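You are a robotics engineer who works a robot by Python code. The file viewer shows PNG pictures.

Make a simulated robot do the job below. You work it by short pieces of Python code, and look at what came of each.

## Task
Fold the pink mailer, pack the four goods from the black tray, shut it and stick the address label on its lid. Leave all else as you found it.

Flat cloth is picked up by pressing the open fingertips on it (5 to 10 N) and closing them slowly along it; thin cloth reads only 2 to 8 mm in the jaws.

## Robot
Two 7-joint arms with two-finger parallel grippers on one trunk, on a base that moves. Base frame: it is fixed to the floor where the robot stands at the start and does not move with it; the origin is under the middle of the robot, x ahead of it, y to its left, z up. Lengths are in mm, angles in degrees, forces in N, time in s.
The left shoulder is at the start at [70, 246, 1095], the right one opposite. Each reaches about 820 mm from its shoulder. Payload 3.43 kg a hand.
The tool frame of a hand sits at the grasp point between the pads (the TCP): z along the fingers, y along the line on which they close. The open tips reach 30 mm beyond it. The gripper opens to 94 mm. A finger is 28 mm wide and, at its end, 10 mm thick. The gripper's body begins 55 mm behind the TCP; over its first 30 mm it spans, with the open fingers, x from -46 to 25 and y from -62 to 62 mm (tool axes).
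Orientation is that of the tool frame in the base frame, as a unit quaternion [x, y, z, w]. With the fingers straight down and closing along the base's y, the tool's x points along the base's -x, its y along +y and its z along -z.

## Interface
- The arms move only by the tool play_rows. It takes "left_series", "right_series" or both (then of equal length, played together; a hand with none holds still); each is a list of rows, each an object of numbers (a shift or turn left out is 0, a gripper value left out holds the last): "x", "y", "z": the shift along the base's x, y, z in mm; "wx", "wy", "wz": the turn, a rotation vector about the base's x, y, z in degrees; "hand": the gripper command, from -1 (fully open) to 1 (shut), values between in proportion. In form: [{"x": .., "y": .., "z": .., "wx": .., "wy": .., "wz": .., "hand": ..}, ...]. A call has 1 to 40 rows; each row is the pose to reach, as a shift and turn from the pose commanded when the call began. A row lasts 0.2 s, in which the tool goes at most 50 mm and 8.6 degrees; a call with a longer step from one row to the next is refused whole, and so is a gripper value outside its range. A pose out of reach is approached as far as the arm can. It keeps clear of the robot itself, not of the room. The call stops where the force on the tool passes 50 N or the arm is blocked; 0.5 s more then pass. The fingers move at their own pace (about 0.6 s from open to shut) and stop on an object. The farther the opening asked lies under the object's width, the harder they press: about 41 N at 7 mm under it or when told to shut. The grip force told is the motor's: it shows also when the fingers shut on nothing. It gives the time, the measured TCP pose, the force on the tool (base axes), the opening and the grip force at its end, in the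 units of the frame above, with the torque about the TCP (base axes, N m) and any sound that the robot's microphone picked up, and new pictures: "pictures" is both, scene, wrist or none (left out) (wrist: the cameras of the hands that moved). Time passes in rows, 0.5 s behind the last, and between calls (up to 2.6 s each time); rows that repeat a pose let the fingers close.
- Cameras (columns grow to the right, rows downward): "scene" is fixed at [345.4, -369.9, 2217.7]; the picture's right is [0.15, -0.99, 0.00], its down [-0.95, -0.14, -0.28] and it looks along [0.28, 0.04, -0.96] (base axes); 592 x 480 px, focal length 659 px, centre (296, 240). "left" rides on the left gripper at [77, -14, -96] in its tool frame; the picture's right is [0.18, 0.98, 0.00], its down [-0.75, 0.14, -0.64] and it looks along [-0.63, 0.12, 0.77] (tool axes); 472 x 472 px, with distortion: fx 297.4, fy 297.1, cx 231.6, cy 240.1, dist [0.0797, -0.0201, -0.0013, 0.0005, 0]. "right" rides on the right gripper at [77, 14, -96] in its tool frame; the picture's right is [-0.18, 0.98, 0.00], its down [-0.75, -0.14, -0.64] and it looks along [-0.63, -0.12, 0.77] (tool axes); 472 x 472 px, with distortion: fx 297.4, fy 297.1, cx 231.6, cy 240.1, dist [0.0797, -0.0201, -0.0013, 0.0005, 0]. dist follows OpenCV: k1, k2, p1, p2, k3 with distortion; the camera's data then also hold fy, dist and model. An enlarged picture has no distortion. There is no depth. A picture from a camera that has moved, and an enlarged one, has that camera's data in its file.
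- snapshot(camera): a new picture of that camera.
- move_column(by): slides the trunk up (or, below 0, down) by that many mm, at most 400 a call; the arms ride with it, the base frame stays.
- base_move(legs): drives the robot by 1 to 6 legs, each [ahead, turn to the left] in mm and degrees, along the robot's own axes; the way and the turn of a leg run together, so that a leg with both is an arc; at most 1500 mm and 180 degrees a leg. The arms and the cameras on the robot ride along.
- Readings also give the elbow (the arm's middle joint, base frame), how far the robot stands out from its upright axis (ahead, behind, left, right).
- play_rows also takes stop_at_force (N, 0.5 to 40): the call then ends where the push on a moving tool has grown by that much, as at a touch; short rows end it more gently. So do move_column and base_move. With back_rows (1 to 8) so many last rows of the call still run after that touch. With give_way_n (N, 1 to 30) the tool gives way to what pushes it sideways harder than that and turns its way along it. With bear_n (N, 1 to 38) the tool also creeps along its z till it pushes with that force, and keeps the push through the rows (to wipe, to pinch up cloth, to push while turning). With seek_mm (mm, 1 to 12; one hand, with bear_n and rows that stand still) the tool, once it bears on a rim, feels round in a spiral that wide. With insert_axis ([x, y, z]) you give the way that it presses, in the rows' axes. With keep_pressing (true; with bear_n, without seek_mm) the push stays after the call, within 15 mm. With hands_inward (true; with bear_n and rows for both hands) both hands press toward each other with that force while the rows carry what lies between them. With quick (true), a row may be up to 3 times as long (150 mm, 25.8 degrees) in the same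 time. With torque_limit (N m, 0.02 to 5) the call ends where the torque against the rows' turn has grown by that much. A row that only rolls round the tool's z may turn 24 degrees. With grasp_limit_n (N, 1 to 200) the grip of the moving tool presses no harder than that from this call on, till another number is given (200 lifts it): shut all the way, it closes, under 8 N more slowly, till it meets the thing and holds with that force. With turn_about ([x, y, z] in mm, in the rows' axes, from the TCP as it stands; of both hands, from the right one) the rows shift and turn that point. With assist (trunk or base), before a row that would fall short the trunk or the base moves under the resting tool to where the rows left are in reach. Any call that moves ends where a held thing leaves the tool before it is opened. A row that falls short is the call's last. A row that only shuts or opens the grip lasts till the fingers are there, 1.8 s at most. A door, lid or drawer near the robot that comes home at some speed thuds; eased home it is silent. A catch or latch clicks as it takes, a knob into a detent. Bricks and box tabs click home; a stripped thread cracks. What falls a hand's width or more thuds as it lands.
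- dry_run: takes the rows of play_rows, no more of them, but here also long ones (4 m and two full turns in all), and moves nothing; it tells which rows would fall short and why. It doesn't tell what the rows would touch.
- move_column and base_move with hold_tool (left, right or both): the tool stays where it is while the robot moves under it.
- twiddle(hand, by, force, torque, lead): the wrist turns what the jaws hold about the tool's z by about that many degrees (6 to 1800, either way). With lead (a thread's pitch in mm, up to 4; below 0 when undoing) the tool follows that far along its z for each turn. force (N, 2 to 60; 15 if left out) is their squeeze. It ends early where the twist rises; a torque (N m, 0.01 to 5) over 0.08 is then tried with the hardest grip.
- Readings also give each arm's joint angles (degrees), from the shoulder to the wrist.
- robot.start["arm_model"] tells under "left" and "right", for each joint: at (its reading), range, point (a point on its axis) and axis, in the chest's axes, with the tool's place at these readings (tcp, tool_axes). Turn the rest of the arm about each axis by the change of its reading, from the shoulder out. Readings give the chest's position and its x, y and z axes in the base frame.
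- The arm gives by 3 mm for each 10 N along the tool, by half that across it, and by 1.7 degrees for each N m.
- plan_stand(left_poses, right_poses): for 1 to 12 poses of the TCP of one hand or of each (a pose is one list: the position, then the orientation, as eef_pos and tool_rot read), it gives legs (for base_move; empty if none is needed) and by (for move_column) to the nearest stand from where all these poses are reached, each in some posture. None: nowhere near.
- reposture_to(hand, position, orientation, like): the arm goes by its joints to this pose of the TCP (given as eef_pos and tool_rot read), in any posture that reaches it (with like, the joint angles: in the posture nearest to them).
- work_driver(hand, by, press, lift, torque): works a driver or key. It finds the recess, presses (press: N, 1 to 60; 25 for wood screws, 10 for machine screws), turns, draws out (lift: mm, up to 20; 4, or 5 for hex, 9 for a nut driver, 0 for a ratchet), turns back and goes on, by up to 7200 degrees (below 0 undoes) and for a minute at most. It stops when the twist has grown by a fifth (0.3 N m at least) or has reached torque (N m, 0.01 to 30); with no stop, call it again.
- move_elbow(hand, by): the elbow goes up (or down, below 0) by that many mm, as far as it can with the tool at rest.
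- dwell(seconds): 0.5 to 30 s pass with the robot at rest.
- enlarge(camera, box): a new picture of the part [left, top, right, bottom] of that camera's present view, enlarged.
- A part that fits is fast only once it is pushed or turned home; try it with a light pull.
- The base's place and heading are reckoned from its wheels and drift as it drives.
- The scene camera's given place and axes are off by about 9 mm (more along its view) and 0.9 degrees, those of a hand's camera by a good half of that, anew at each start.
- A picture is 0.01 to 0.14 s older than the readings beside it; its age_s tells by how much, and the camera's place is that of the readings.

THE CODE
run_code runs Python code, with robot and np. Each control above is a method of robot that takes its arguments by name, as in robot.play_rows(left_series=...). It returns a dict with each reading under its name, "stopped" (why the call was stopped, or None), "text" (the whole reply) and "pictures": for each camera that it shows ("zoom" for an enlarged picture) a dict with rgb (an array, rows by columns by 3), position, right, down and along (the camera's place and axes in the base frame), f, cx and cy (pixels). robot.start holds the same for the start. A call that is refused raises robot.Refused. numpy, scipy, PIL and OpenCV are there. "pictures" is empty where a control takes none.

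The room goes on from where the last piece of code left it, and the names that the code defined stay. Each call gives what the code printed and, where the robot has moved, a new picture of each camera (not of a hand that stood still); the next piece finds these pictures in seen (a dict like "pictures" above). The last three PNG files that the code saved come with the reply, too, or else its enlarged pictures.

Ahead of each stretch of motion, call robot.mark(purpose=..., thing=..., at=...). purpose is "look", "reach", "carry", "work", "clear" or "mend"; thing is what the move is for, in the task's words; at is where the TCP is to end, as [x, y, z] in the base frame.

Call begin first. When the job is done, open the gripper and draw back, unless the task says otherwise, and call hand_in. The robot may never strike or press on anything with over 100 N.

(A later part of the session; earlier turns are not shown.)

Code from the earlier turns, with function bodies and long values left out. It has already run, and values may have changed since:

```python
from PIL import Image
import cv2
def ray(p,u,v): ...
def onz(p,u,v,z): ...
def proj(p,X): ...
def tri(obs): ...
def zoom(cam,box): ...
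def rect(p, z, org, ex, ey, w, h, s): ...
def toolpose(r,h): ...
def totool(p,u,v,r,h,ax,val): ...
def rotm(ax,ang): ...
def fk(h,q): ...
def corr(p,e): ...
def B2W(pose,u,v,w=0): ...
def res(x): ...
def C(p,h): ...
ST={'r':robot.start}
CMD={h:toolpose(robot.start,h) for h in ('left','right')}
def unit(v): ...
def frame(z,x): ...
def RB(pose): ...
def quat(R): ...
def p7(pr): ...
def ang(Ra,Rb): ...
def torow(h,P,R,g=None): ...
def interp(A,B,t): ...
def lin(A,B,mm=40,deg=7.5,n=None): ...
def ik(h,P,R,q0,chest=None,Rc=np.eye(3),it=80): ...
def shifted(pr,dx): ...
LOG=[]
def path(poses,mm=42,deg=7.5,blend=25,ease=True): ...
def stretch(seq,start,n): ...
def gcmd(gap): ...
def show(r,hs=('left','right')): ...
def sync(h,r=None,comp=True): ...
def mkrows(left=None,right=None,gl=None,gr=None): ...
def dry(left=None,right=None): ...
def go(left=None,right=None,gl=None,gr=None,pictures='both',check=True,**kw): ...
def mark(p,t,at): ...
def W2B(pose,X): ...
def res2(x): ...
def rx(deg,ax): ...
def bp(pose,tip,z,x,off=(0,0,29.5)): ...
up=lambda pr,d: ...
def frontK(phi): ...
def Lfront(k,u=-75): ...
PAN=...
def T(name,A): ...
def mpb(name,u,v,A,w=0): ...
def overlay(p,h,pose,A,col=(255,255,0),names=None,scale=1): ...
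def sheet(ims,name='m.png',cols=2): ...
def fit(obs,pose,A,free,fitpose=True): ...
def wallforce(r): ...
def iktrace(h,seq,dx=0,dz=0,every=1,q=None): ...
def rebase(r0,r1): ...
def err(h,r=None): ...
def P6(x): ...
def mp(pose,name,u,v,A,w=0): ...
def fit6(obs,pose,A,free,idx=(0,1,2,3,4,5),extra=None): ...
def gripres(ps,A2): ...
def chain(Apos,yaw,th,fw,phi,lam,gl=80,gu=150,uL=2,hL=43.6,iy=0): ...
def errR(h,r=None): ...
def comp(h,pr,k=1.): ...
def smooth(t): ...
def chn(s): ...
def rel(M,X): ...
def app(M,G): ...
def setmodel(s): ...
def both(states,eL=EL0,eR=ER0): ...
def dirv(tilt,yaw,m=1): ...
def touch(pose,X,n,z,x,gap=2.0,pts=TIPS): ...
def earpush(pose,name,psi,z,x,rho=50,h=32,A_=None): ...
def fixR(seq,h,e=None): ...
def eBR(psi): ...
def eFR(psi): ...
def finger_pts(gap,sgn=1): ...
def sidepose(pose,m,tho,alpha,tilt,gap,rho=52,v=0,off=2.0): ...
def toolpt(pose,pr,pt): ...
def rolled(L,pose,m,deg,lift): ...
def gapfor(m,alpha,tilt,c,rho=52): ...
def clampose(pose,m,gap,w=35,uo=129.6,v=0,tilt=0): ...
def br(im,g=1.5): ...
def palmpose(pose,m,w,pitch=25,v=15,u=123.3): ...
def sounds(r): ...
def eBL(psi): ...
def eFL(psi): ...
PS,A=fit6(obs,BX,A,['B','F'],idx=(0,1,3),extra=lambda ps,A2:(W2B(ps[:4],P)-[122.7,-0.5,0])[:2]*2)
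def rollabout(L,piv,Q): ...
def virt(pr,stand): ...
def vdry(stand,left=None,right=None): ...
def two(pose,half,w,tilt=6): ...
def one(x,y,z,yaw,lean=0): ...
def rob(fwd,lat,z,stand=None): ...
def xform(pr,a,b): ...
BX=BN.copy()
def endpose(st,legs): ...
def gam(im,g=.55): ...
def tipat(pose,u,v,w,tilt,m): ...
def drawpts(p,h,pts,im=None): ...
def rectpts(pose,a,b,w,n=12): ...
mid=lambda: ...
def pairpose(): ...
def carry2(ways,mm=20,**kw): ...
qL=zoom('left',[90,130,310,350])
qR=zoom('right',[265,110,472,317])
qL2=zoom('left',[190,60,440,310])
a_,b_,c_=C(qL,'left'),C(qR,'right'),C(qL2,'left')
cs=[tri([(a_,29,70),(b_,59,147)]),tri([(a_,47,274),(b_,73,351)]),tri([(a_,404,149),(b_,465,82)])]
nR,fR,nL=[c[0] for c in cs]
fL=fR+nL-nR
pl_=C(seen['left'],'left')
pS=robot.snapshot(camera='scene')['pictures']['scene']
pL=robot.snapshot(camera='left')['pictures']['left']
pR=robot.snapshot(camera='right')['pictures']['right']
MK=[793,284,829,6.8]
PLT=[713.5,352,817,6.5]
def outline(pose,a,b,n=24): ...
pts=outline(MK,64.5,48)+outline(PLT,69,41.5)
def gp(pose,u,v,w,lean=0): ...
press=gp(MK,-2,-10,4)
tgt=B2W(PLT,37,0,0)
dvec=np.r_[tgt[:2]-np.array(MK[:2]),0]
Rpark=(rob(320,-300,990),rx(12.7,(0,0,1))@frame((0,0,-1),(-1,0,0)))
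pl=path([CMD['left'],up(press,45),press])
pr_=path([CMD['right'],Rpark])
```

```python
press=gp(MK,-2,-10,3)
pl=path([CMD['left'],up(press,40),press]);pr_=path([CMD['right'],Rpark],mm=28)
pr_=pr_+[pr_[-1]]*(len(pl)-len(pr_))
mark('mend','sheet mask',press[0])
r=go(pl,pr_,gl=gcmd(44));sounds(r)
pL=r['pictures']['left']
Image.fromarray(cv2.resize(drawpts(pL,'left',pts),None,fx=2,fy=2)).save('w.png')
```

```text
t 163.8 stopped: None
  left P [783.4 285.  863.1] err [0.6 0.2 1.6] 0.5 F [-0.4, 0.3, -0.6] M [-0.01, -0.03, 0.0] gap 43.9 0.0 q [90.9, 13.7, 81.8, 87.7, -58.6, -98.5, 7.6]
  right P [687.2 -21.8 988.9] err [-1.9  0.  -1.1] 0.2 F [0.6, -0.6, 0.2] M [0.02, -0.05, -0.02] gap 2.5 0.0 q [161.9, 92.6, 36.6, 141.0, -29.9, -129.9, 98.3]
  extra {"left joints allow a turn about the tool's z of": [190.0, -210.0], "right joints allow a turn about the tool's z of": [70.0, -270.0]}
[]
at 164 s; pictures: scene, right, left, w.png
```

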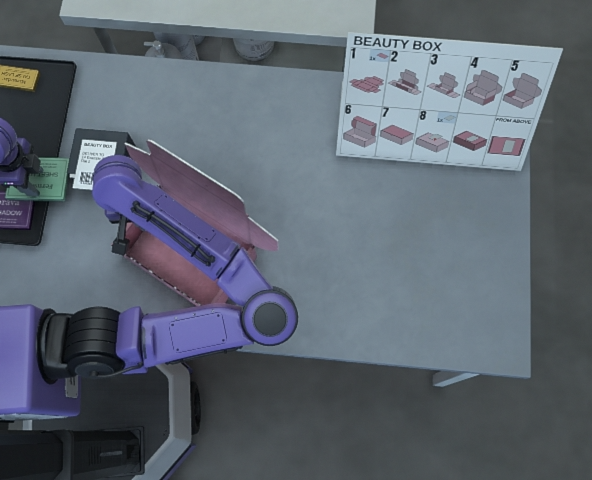

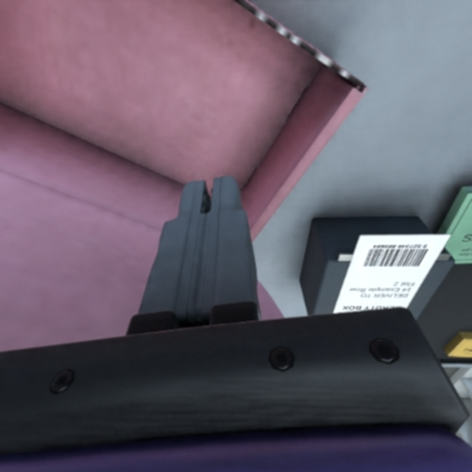

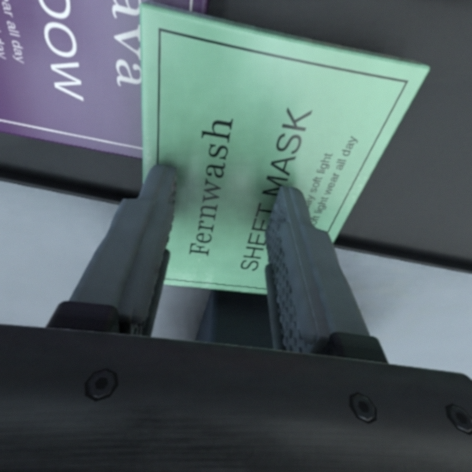

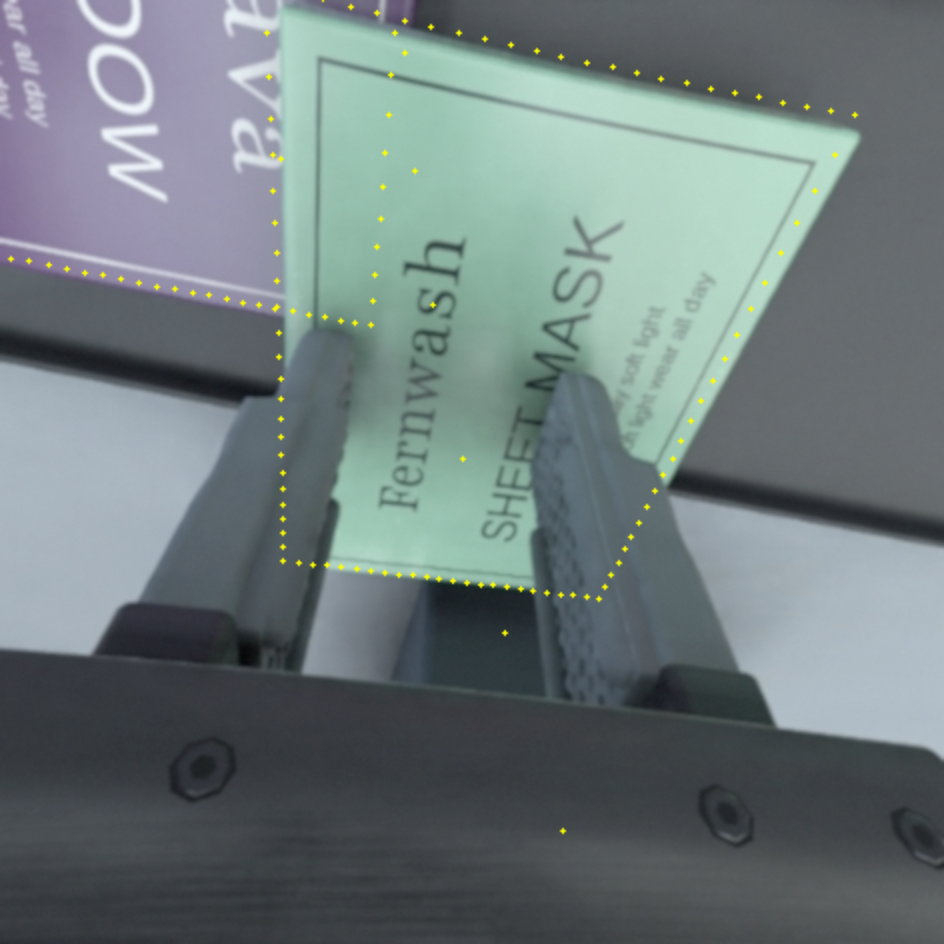

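```python
P0,R0=CMD['left'];P0=P0+[0,0,-4.5]
dv=dvec+[0,-1.5,0]
seq=[(P0,R0)]*3+path([(P0,R0),(P0+dv,R0)],mm=13)
mark('mend','sheet mask',seq[-1][0])
r=go(seq,None,bear_n=5);sounds(r)
pL=r['pictures']['left'];pRr=robot.snapshot(camera='right')['pictures']['right']
MK2=[MK[0]+dv[0],MK[1]+dv[1],829,6.8]
pts=outline(MK2,64.5,48)+outline(PLT,69,41.5)
Image.fromarray(cv2.resize(drawpts(pL,'left',pts),None,fx=2,fy=2)).save('w.png')
z=zoom('scene',[0,140,110,260])
```

```text
t 166.4 stopped: None
  left P [710.5 312.4 859.1] err [ 0.4 -0.   1.4] 0.0 F [2.9, -0.3, 4.8] M [0.05, 0.07, -0.02] gap 43.6 0.1 q [94.8, 25.3, 77.5, 108.8, -61.1, -94.0, 14.9]
  right P [687.2 -22.  988.7] err [-1.9 -0.2 -1.3] 0.2 F [-0.1, 0.2, -0.7] M [-0.01, 0.03, 0.0] gap 2.5 0.2 q [162.0, 92.5, 36.7, 141.0, -29.8, -130.0, 98.3]
  extra {"left joints allow a turn about the tool's z of": [200.0, -210.0]}
[]
at 166 s; pictures: scene, left, w.png
```

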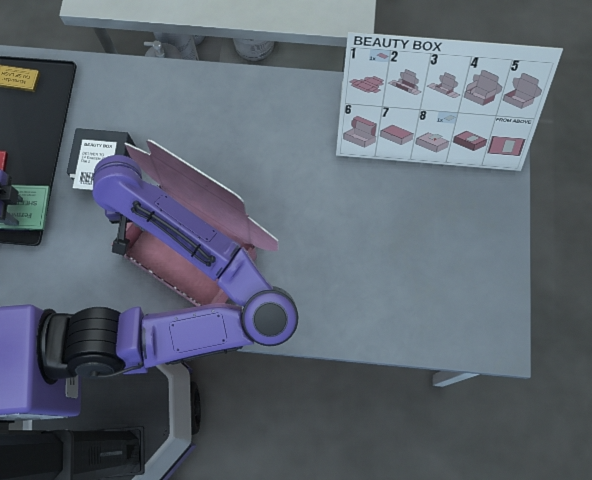

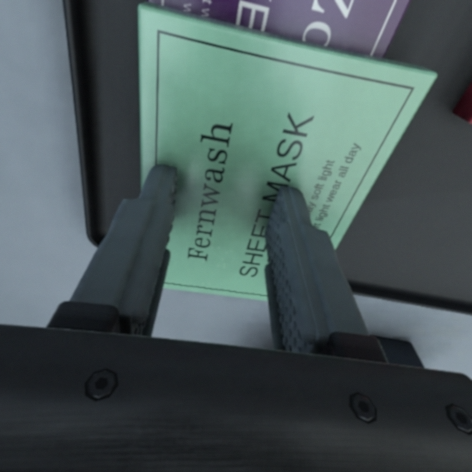

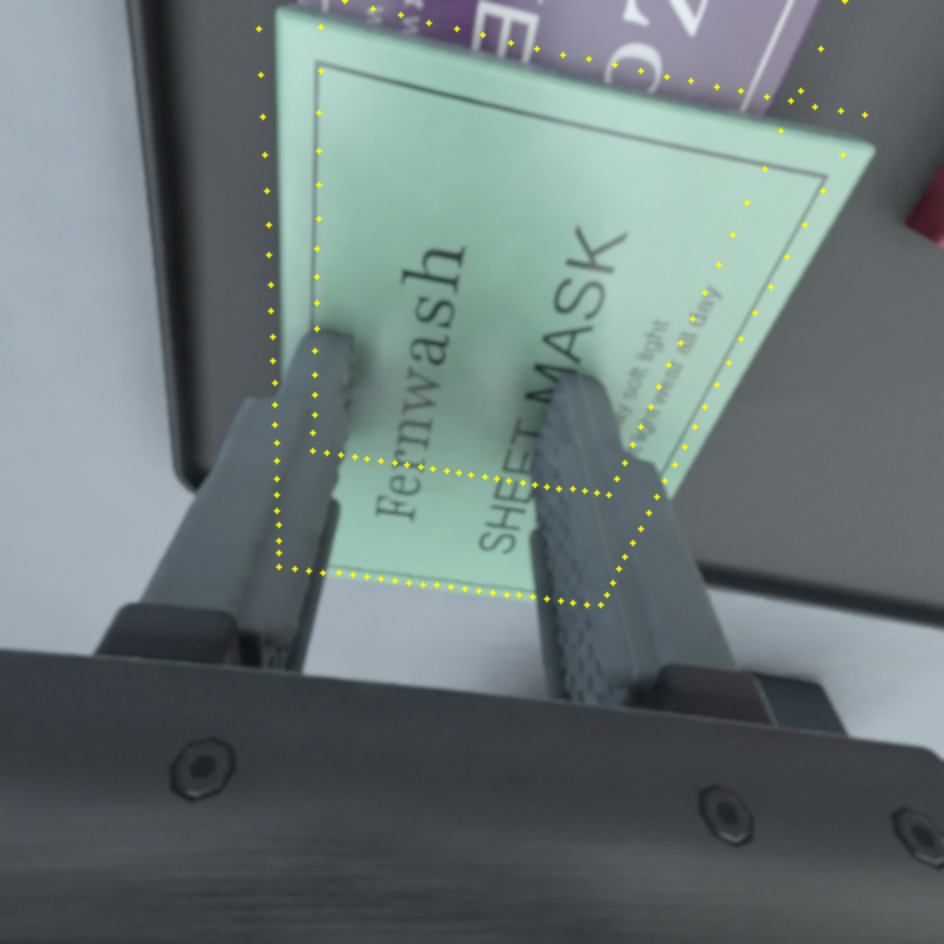

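```python
PLT=[710.5,351.5,817,6.5]
pre=gp(PLT,-50,0,9)
s0=CMD['left']
seq=path([s0,up(s0,16),up(pre,18),pre],mm=30,blend=16)
n=len(seq);g=[gcmd(44)]+[-1]*(n-1)
mark('reach','eye shadow palette',pre[0])
r=go(seq,None,gl=g);sounds(r)
pL=r['pictures']['left']
pts=outline(PLT,69,41.5)
Image.fromarray(cv2.resize(drawpts(pL,'left',pts),None,fx=2,fy=2)).save('w.png')
```

```text
t 167.9 stopped: None
  left P [702.3 403.2 854. ] err [-2.5  2.  -1.5] 0.0 F [0.8, 0.5, -0.8] M [-0.07, 0.03, 0.0] gap 94.1 0.1 q [95.1, 41.6, 76.2, 115.5, -62.7, -94.3, 5.6]
  right P [687.4 -21.9 988.8] err [-1.7 -0.1 -1.2] 0.2 F [0.0, 0.5, -0.1] M [-0.04, -0.01, 0.0] gap 2.5 0.1 q [162.1, 92.3, 36.9, 140.8, -29.3, -130.2, 98.5]
  extra {"left joints allow a turn about the tool's z of": [190.0, -240.0]}
[]
at 168 s; pictures: scene, left, w.png
```

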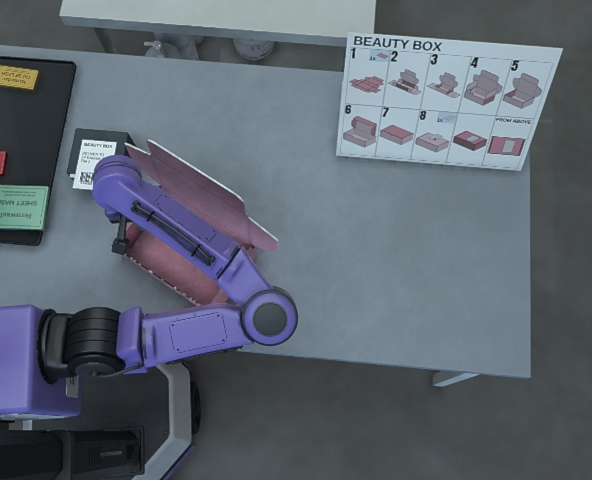

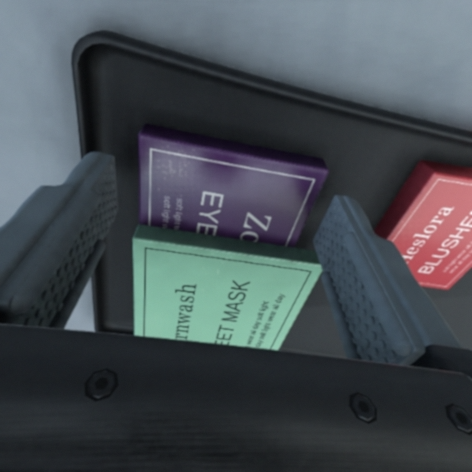

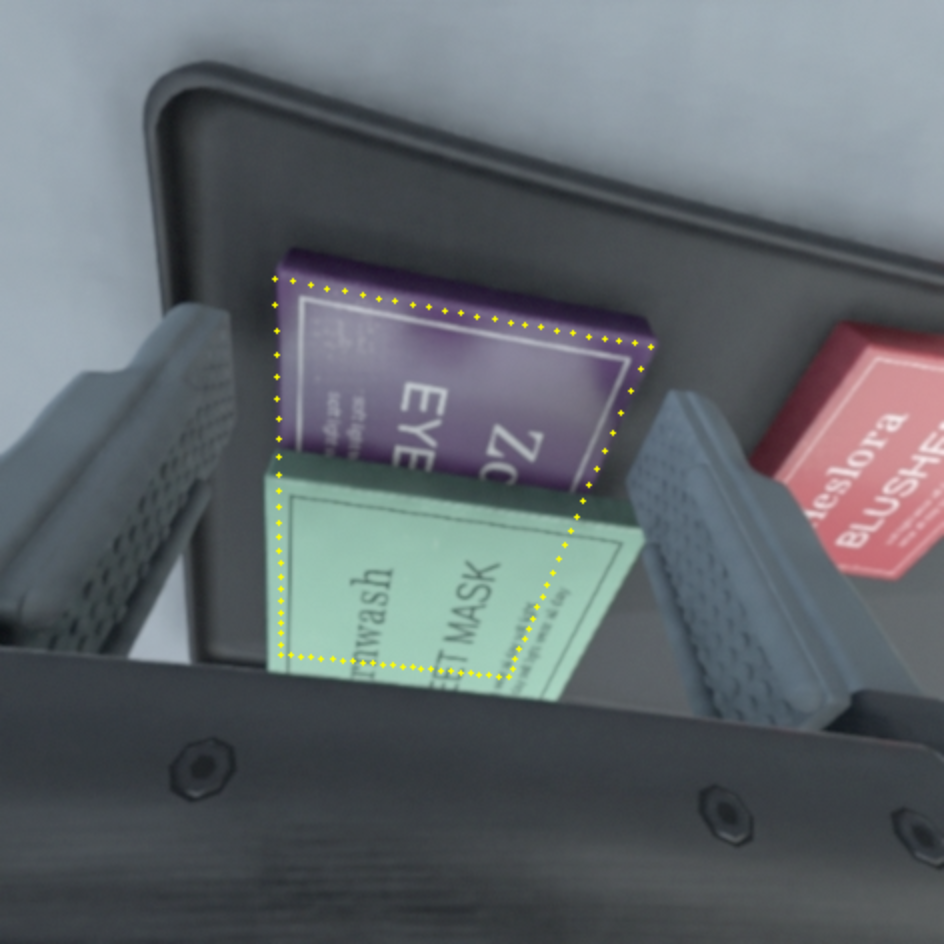

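```python
q=C(pL,'left')
m1,m2=onz(q,134,238,829),onz(q,322.5,266,829);print('mask left edge',W2B(PLT,m1).round(1),W2B(PLT,m2).round(1))
a1,a2=onz(q,138.5,138,817),onz(q,328.5,173,817);print('palette left edge',W2B(PLT,a1).round(1),W2B(PLT,a2).round(1))
print('tcp',W2B(PLT,np.array(r['left_eef_pos'])).round(1))
```

```text
mask left edge [-24.4 -40.9  12. ] [-23.5  55.9  12. ]
palette left edge [-69.4 -40.8   0. ] [-69.2  43.2   0. ]
tcp [-52.3  -2.3  37. ]
at 168 s; pictures: none, as the robot has not moved
```

```python
g0=comp('left',gp(PLT,-48.5,1,-9),.8)
s0=CMD['left'];mid=(np.r_[g0[0][:2],s0[0][2]-4],g0[1])
seq=[mid,up(g0,6),g0]
mark('reach','eye shadow palette',g0[0])
r=go(seq,None,pictures='none');sounds(r);print('tcp',W2B(PLT,np.array(r['left_eef_pos'])).round(1))
if abs(r['left_force'][2])<4:
    r=go([g0],None,gl=1,pictures='none',grasp_limit_n=200);sounds(r)
    if 78<r['left_finger_gap']<87:
        mark('carry','eye shadow palette and sheet mask',up(g0,95)[0])
        r=go(path([g0,up(g0,95)],mm=16),None);sounds(r)
```

```text
t 169.1 stopped: None
  left P [704.9 400.  836.9] err [-3.1  1.8 -1.8] 0.0 F [-0.4, 0.5, -0.1] M [0.0, 0.0, -0.05] gap 94.1 0.0 q [92.6, 40.4, 76.1, 114.1, -65.4, -93.2, 5.3]
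  right P [687.2 -21.8 988.7] err [-1.9  0.  -1.3] 0.2 F [-0.1, -1.0, -0.7] M [0.02, 0.0, -0.01] gap 2.5 0.0 q [162.2, 92.3, 36.9, 140.8, -29.1, -130.2, 98.5]
  extra {"left joints allow a turn about the tool's z of": [190.0, -240.0]}
[]
tcp [-48.8  -0.1  19.9]
t 170.0 stopped: None
  left P [705.1 400.1 837. ] err [-2.9  1.9 -1.7] 0.1 F [-0.6, -0.2, 0.4] M [-0.04, 0.0, 0.03] gap 84.1 40.8 q [92.5, 40.4, 76.1, 114.1, -65.4, -93.1, 5.3]
  right P [687.2 -21.7 988.8] err [-1.9  0.1 -1.2] 0.2 F [-0.5, 0.0, -0.1] M [-0.01, -0.01, 0.01] gap 2.5 0.1 q [162.2, 92.3, 36.9, 140.8, -29.1, -130.2, 98.5]
  extra {'left_mean force': [0.05, -0.04, -0.06], 'right_mean force': [0.17, 0.08, 0.02], "left joints allow a turn about the tool's z of": [190.0, -240.0]}
[]
t 172.0 stopped: None
  left P [706.8 400.6 932.9] err [-1.2  2.4 -0.8] 0.2 F [-0.5, -0.2, -1.5] M [0.11, 0.03, -0.03] gap 84.1 40.8 q [103.6, 41.3, 80.3, 115.0, -49.1, -102.8, 8.3]
  right P [687.5 -21.7 988.9] err [-1.6  0.1 -1.1] 0.2 F [0.5, -0.1, 0.2] M [0.0, 0.02, -0.01] gap 2.5 0.0 q [162.1, 92.4, 36.8, 140.9, -29.5, -130.1, 98.4]
  extra {"left joints allow a turn about the tool's z of": [220.0, -240.0]}
[]
at 172 s; pictures: scene, left
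```

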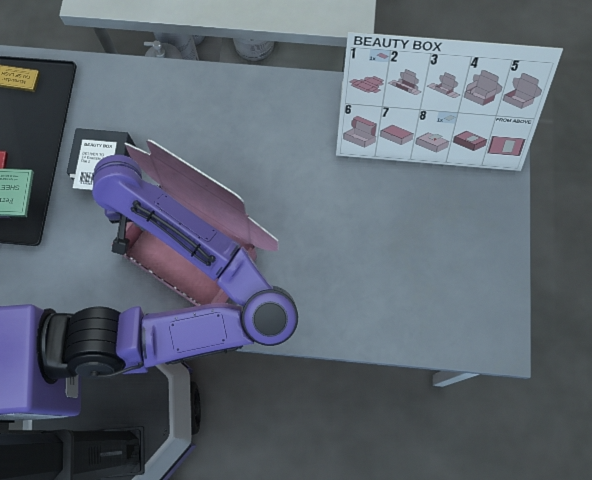

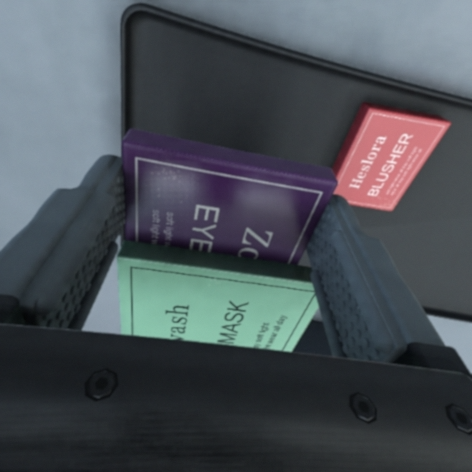

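```python
pL=r['pictures']['left'];Pn=np.array(r['left_eef_pos'])
d=Pn-np.array(LOG[-2]['left_eef_pos'])
PL2=[PLT[0]+d[0]+0.2,PLT[1]+d[1],817+d[2],6.5];MK3=list(B2W(PL2,40.5,7,12))+[6.8]
pts=outline(PL2,69,42)+outline(MK3,64.5,48.4)
Image.fromarray(cv2.resize(drawpts(pL,'left',pts),None,fx=2,fy=2)).save('w.png')
st=(311,200.5,-22)
tb=gp(BX,-64,3,2.5)
vdry(st,left=[up(tb,100),up(tb,50),tb])
```

```text
(311, 200.5, -22) every row is in reach
at 172 s; pictures: scene, w.png
```

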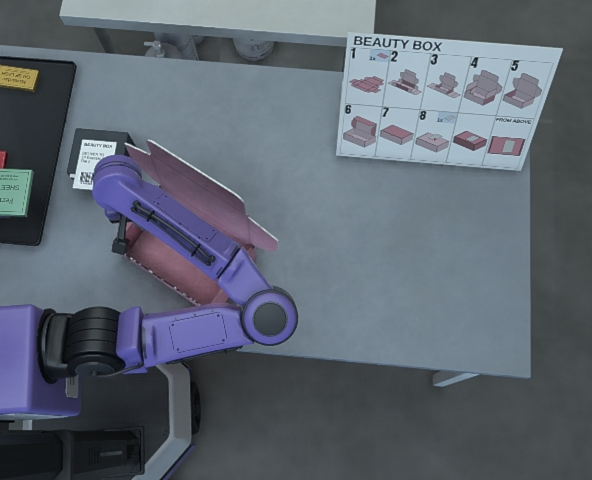

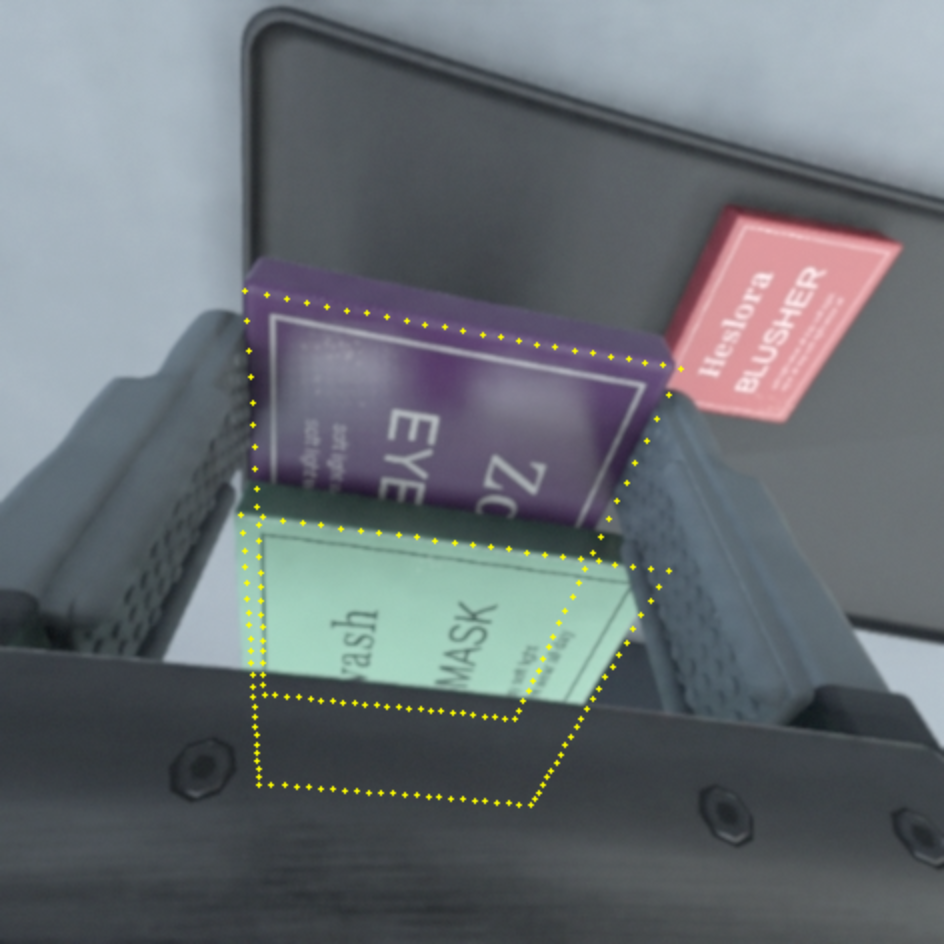

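```python
mark('carry','eye shadow palette and sheet mask',rob(430,108,933,st))
r0=ST['r'];r=robot.base_move(legs=[[0,-34.7]]);ST['r']=r;LOG.append(r);rebase(r0,r);show(r);print(sounds(r),r['robot x, y, heading'])
pL=robot.snapshot(camera='left')['pictures']['left'];pR=robot.snapshot(camera='right')['pictures']['right'];pS=r['pictures']['scene']
sheet([overlay(pL,'left',BX,A,scale=2),overlay(pR,'right',BX,A,scale=2)],'w.png')
```

```text
t 174.2 stopped: None
  left P [748.6 144.6 933.1] err [-2.1  2.2 -0.5] 0.0 F [0.0, -0.7, -1.4] M [0.09, -0.05, 0.01] gap 84.1 41.2 q [103.5, 41.3, 80.2, 115.1, -49.2, -102.6, 8.3]
  right P [ 498.9 -194.9  989.7] err [-1.1  0.2 -0.5] 0.2 F [-0.6, -0.4, -0.6] M [0.01, 0.02, 0.0] gap 2.5 0.0 q [162.1, 92.4, 36.8, 140.8, -29.5, -130.1, 98.3]
[]
None [309.8, 199.5, -21.4]
at 174 s; pictures: scene, right, left, w.png
```

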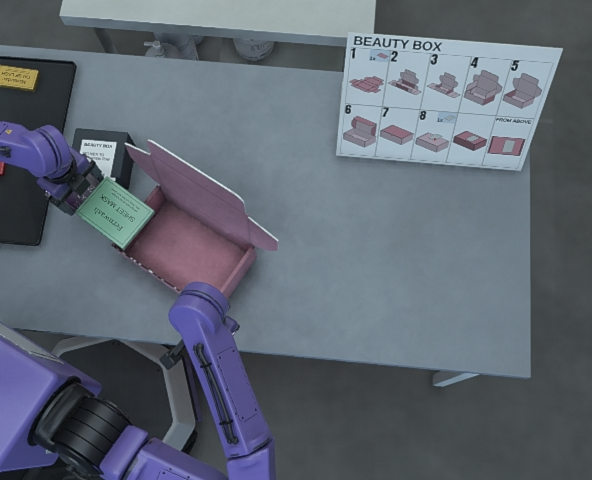

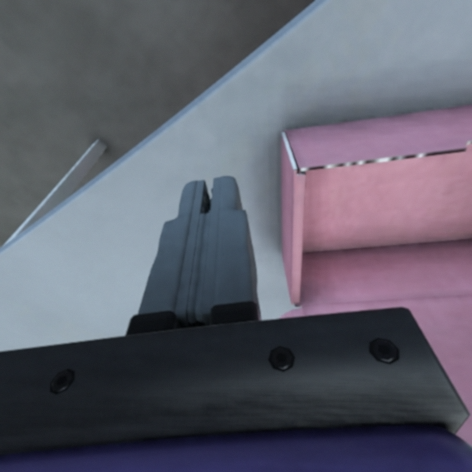

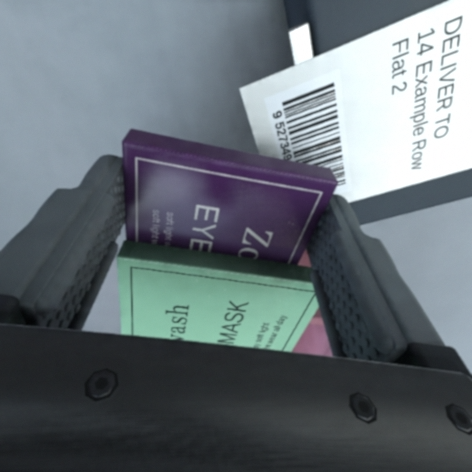

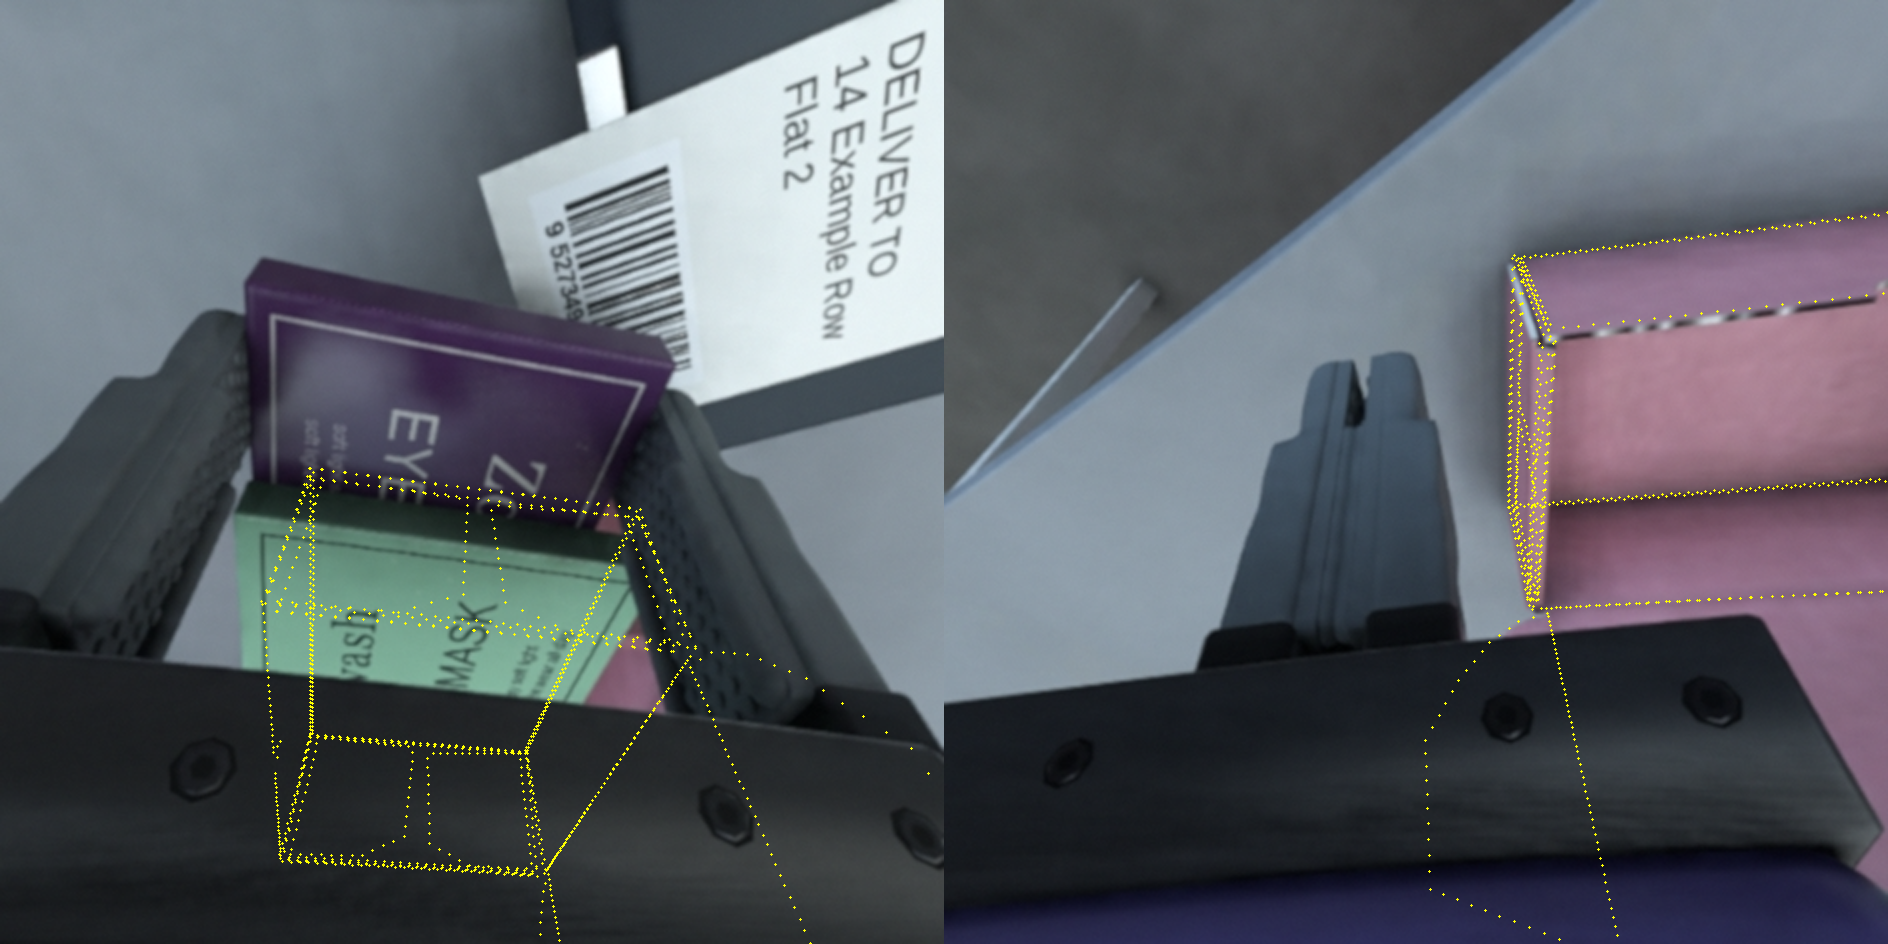

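```python
BX=[673,-80.5,802.5,-26]
tb=comp('left',gp(BX,-64,0,9),.8);s0=CMD['left']
top=(np.r_[tb[0][:2],s0[0][2]],tb[1])
seq=path([s0,top,tb],mm=22,blend=24)
mark('carry','eye shadow palette and sheet mask',up(tb,-7)[0])
r=go(seq,None);sounds(r);print('tip',toolpt(BX,toolpose(r,'left'),(0,0,29.5)).round(1))
pL=r['pictures']['left'];pR=robot.snapshot(camera='right')['pictures']['right']
sheet([overlay(pL,'left',BX,A,scale=2,names=['base','F','B']),overlay(pR,'right',BX,A,scale=2,names=['base','F','B'])],'w.png')
```

```text
t 177.2 stopped: None
  left P [701.2 -23.1 839.3] err [-1.5  1.7 -2.1] 0.4 F [0.2, 0.5, -2.1] M [0.15, -0.05, 0.0] gap 84.1 41.4 q [91.5, 6.2, 76.7, 87.0, -60.6, -92.2, 13.2]
  right P [ 498.8 -195.4  989.4] err [-1.2 -0.3 -0.8] 0.2 F [-0.4, 0.7, 0.3] M [0.01, 0.0, -0.01] gap 2.5 0.1 q [161.5, 93.0, 36.1, 141.2, -31.2, -129.5, 97.9]
  extra {"left joints allow a turn about the tool's z of": [200.0, -190.0]}
[]
tip [-64.1   0.3   7.3]
at 177 s; pictures: scene, left, w.png
```

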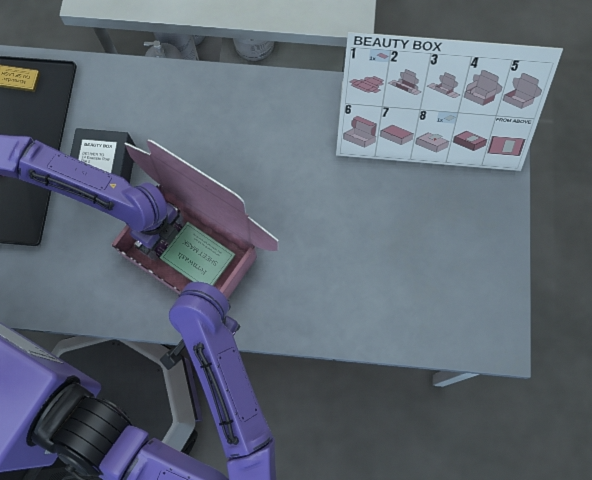

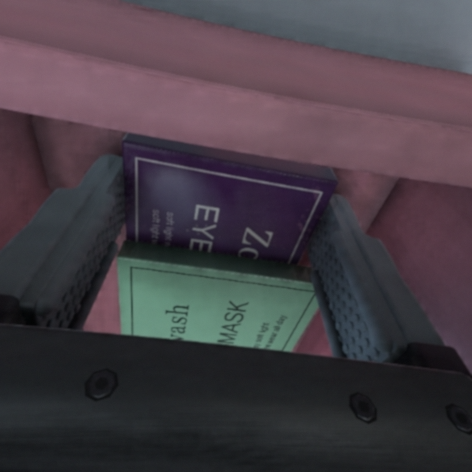

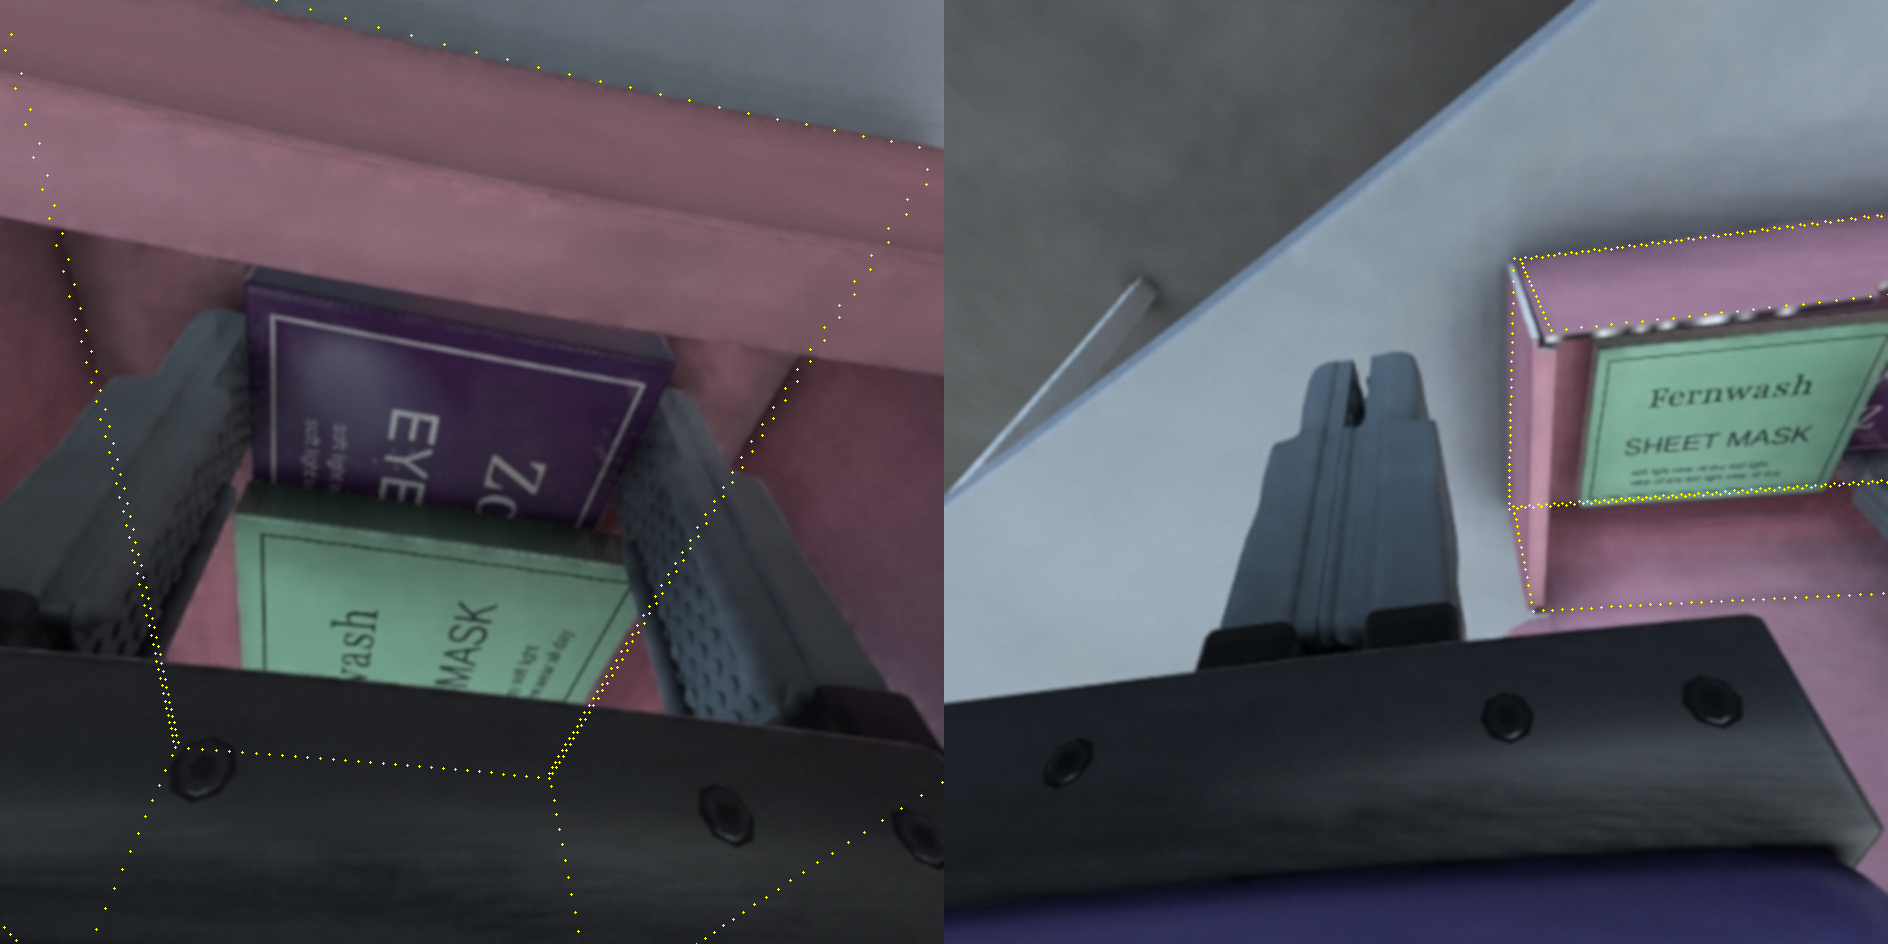

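```python
s0=CMD['left']
r=go([up(s0,-3.5),up(s0,-6.5)],None,pictures='none',stop_at_force=4);print('tip',toolpt(BX,toolpose(r,'left'),(0,0,29.5)).round(1))
LS=[1037,403,817.5,1.5]
s0=CMD['left']
for ln in (0,):
    lp=gp(LS,0,0,40,ln)
    seq=path([s0,gp(BX,-64,0,112),(B2W(BX,-260,5,150),gp([0,0,0,-16],0,0,0)[1]),up(lp,55),lp],mm=45,blend=50)
    print(len(seq));dry(seq+[gp(LS,0,0,-9,ln)])
```

```text
t 178.4 stopped: stopped in row 2 (left hand): the force on the tool changed by as much as was asked; the commanded pose now lies on the row's line, as far along as the tool got
  left P [702.4 -22.5 835.7] err [ 0.   0.  -0.6] 0.0 F [0.0, 0.3, -2.1] M [0.09, -0.02, -0.01] gap 84.1 41.7 q [91.3, 6.3, 76.5, 86.8, -60.8, -91.6, 12.7]
  right P [ 498.8 -195.2  989.5] err [-1.2 -0.1 -0.7] 0.2 F [-0.4, 0.8, 0.2] M [0.03, 0.03, 0.01] gap 2.5 0.0 q [161.5, 93.0, 36.1, 141.2, -31.2, -129.5, 97.9]
  extra {"left joints allow a turn about the tool's z of": [190.0, -190.0], 'stopped in row 2 (left hand)': "the force on the tool changed by as much as was asked; the commanded pose now lies on the row's line, as far along as the tool got"}
tip [-65.    1.    3.7]
17
dry: every row is in reach
at 178 s; pictures: scene
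```

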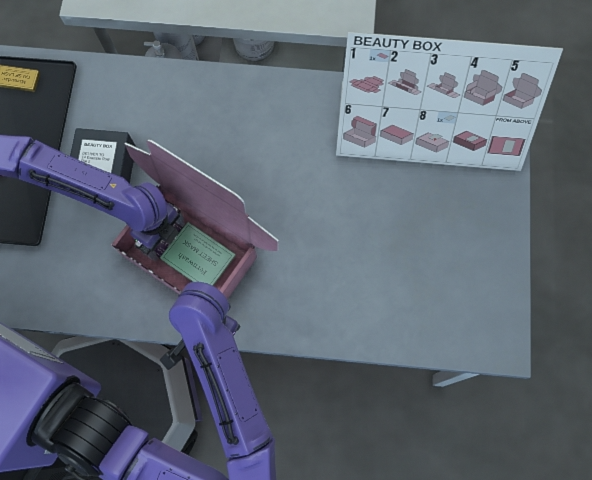

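```python
s0=CMD['left']
seq=path([s0,(np.r_[s0[0][:2],B2W(BX,0,0,112+29.5)[2]],s0[1]),(B2W(BX,-260,5,150),gp([0,0,0,-16],0,0,0)[1]),up(lp,55),lp],mm=45,blend=50)
mark('clear','eye shadow palette and sheet mask',seq[2][0])
r=go([up(s0,-1)],None,gl=-1,pictures='none')
mark('reach','lashes',lp[0])
r=go(seq,None,gl=[-1]*5+[gcmd(72)]);sounds(r)
pL=r['pictures']['left'];pR=robot.snapshot(camera='right')['pictures']['right']
Image.fromarray(cv2.resize(drawpts(pL,'left',outline(LS,50,25)),None,fx=2,fy=2)).save('w.png')
```

```text
t 179.0 stopped: None
  left P [702.6 -22.5 835.6] err [0.2 0.  0.3] 0.0 F [-0.1, 0.7, 0.1] M [0.03, 0.03, -0.02] gap 94.0 0.1 q [91.2, 6.1, 76.4, 86.8, -60.9, -91.4, 12.7]
  right P [ 498.8 -195.2  989.6] err [-1.2 -0.1 -0.6] 0.2 F [-0.1, -0.3, 0.4] M [-0.01, 0.04, 0.01] gap 2.5 0.1 q [161.5, 93.0, 36.1, 141.2, -31.2, -129.5, 97.9]
  extra {"left joints allow a turn about the tool's z of": [190.0, -190.0]}
t 182.8 stopped: None
  left P [1035.9  403.9  886.9] err [-1.1  0.9 -0.1] 0.2 F [0.1, -0.7, -0.1] M [0.03, 0.0, 0.01] gap 72.1 0.1 q [94.4, 52.6, 78.0, 59.5, -52.0, -101.1, -29.9]
  right P [ 498.6 -195.2  989.8] err [-1.4 -0.1 -0.4] 0.2 F [0.2, -1.0, -0.2] M [-0.01, 0.0, 0.03] gap 2.5 0.1 q [161.8, 92.6, 36.5, 141.0, -30.2, -129.9, 98.1]
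  extra {"left joints allow a turn about the tool's z of": [150.0, -210.0]}
[]
at 183 s; pictures: scene, left, w.png
```

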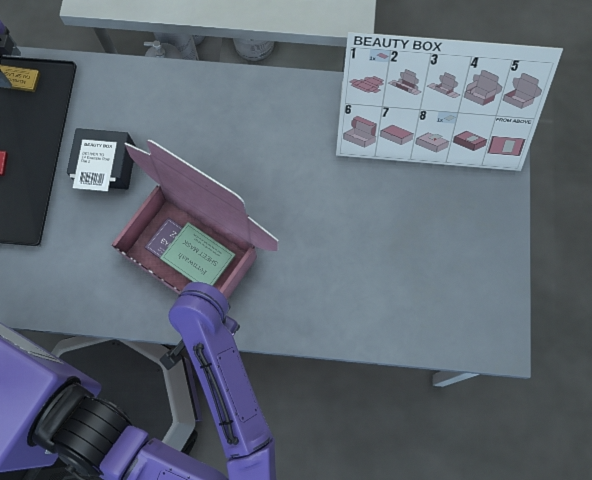

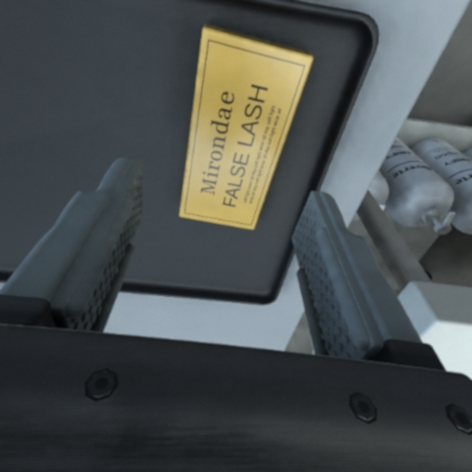

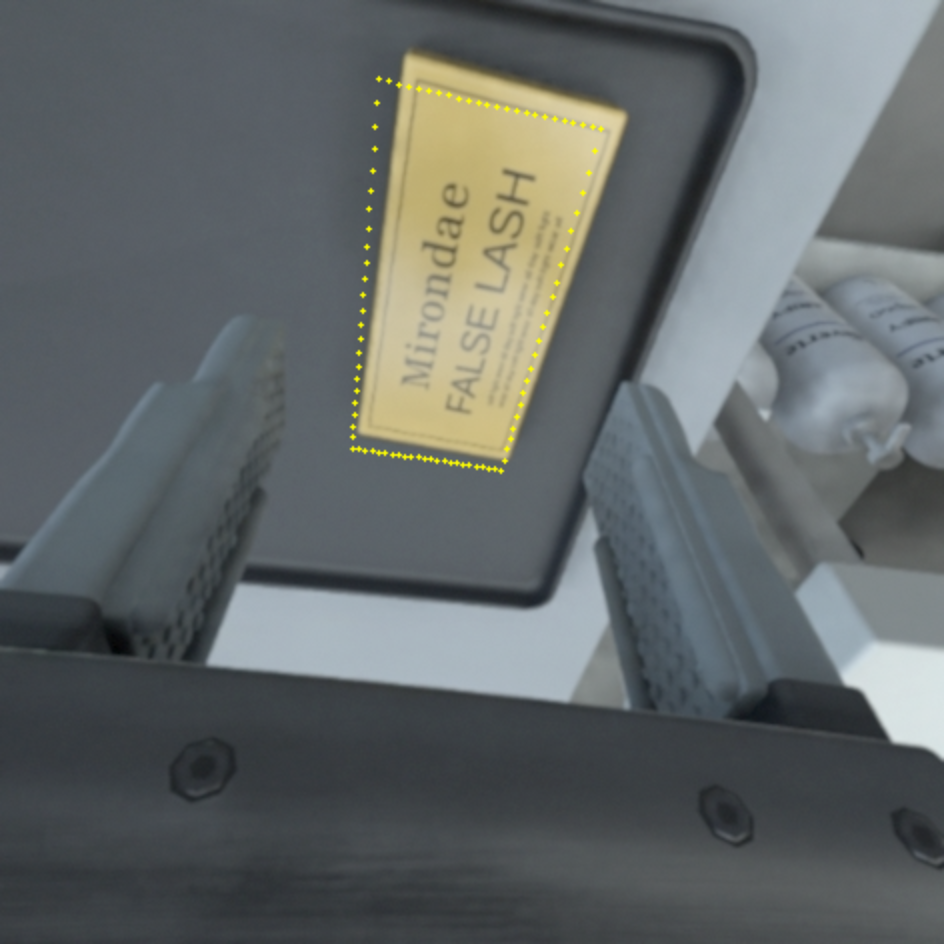

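```python
q=C(pL,'left')
def rectfit(cs):
    "corners: nearL, farL, farR, nearR"
    c=np.mean(cs,0);dv=(cs[1]-cs[0])+(cs[2]-cs[3]);du=(cs[3]-cs[0])+(cs[2]-cs[1])
    y1=np.degrees(np.arctan2(dv[1],dv[0]));y2=np.degrees(np.arctan2(du[0],-du[1]))
    print('size u',np.linalg.norm(du)/2,'v',np.linalg.norm(dv)/2,'yaws',y1,y2)
    return [c[0],c[1],c[2],(y1*np.linalg.norm(dv)+y2*np.linalg.norm(du))/(np.linalg.norm(dv)+np.linalg.norm(du))]
LS=rectfit([onz(q,*p,817.5) for p in [(202.5,31),(313,59),(254,230),(179,216)]]);print(LS)
lg=gp(LS,0,0,-9.5)
def gq(pose,u,v,w,lean=0): return bp(pose,(u,v,w),dirv(lean,0,-1),(0,-1,0))
pl_=gq(BX,63,7,23+2+4)
def yawp(P,yaw): return (np.array(P,float),gp([0,0,0,yaw],0,0,0)[1])
seq=path([lg,up(lg,105),yawp(B2W(BX,-260,5,150),28),up(pl_,85),pl_],mm=42,blend=50);print(len(seq))
dry([lg]+seq)
z=zoom('scene',[100,130,290,310])
```

```text
size u 98.00813654856344 v 49.658712483330675 yaws -0.43575624459495116 -0.5300207786704445
[np.float64(1040.2652995428323), np.float64(407.45580310343826), np.float64(817.5), np.float64(-0.4983206684174045)]
21
dry: every row is in reach
at 183 s; pictures: scene, 437_zoom.png
```

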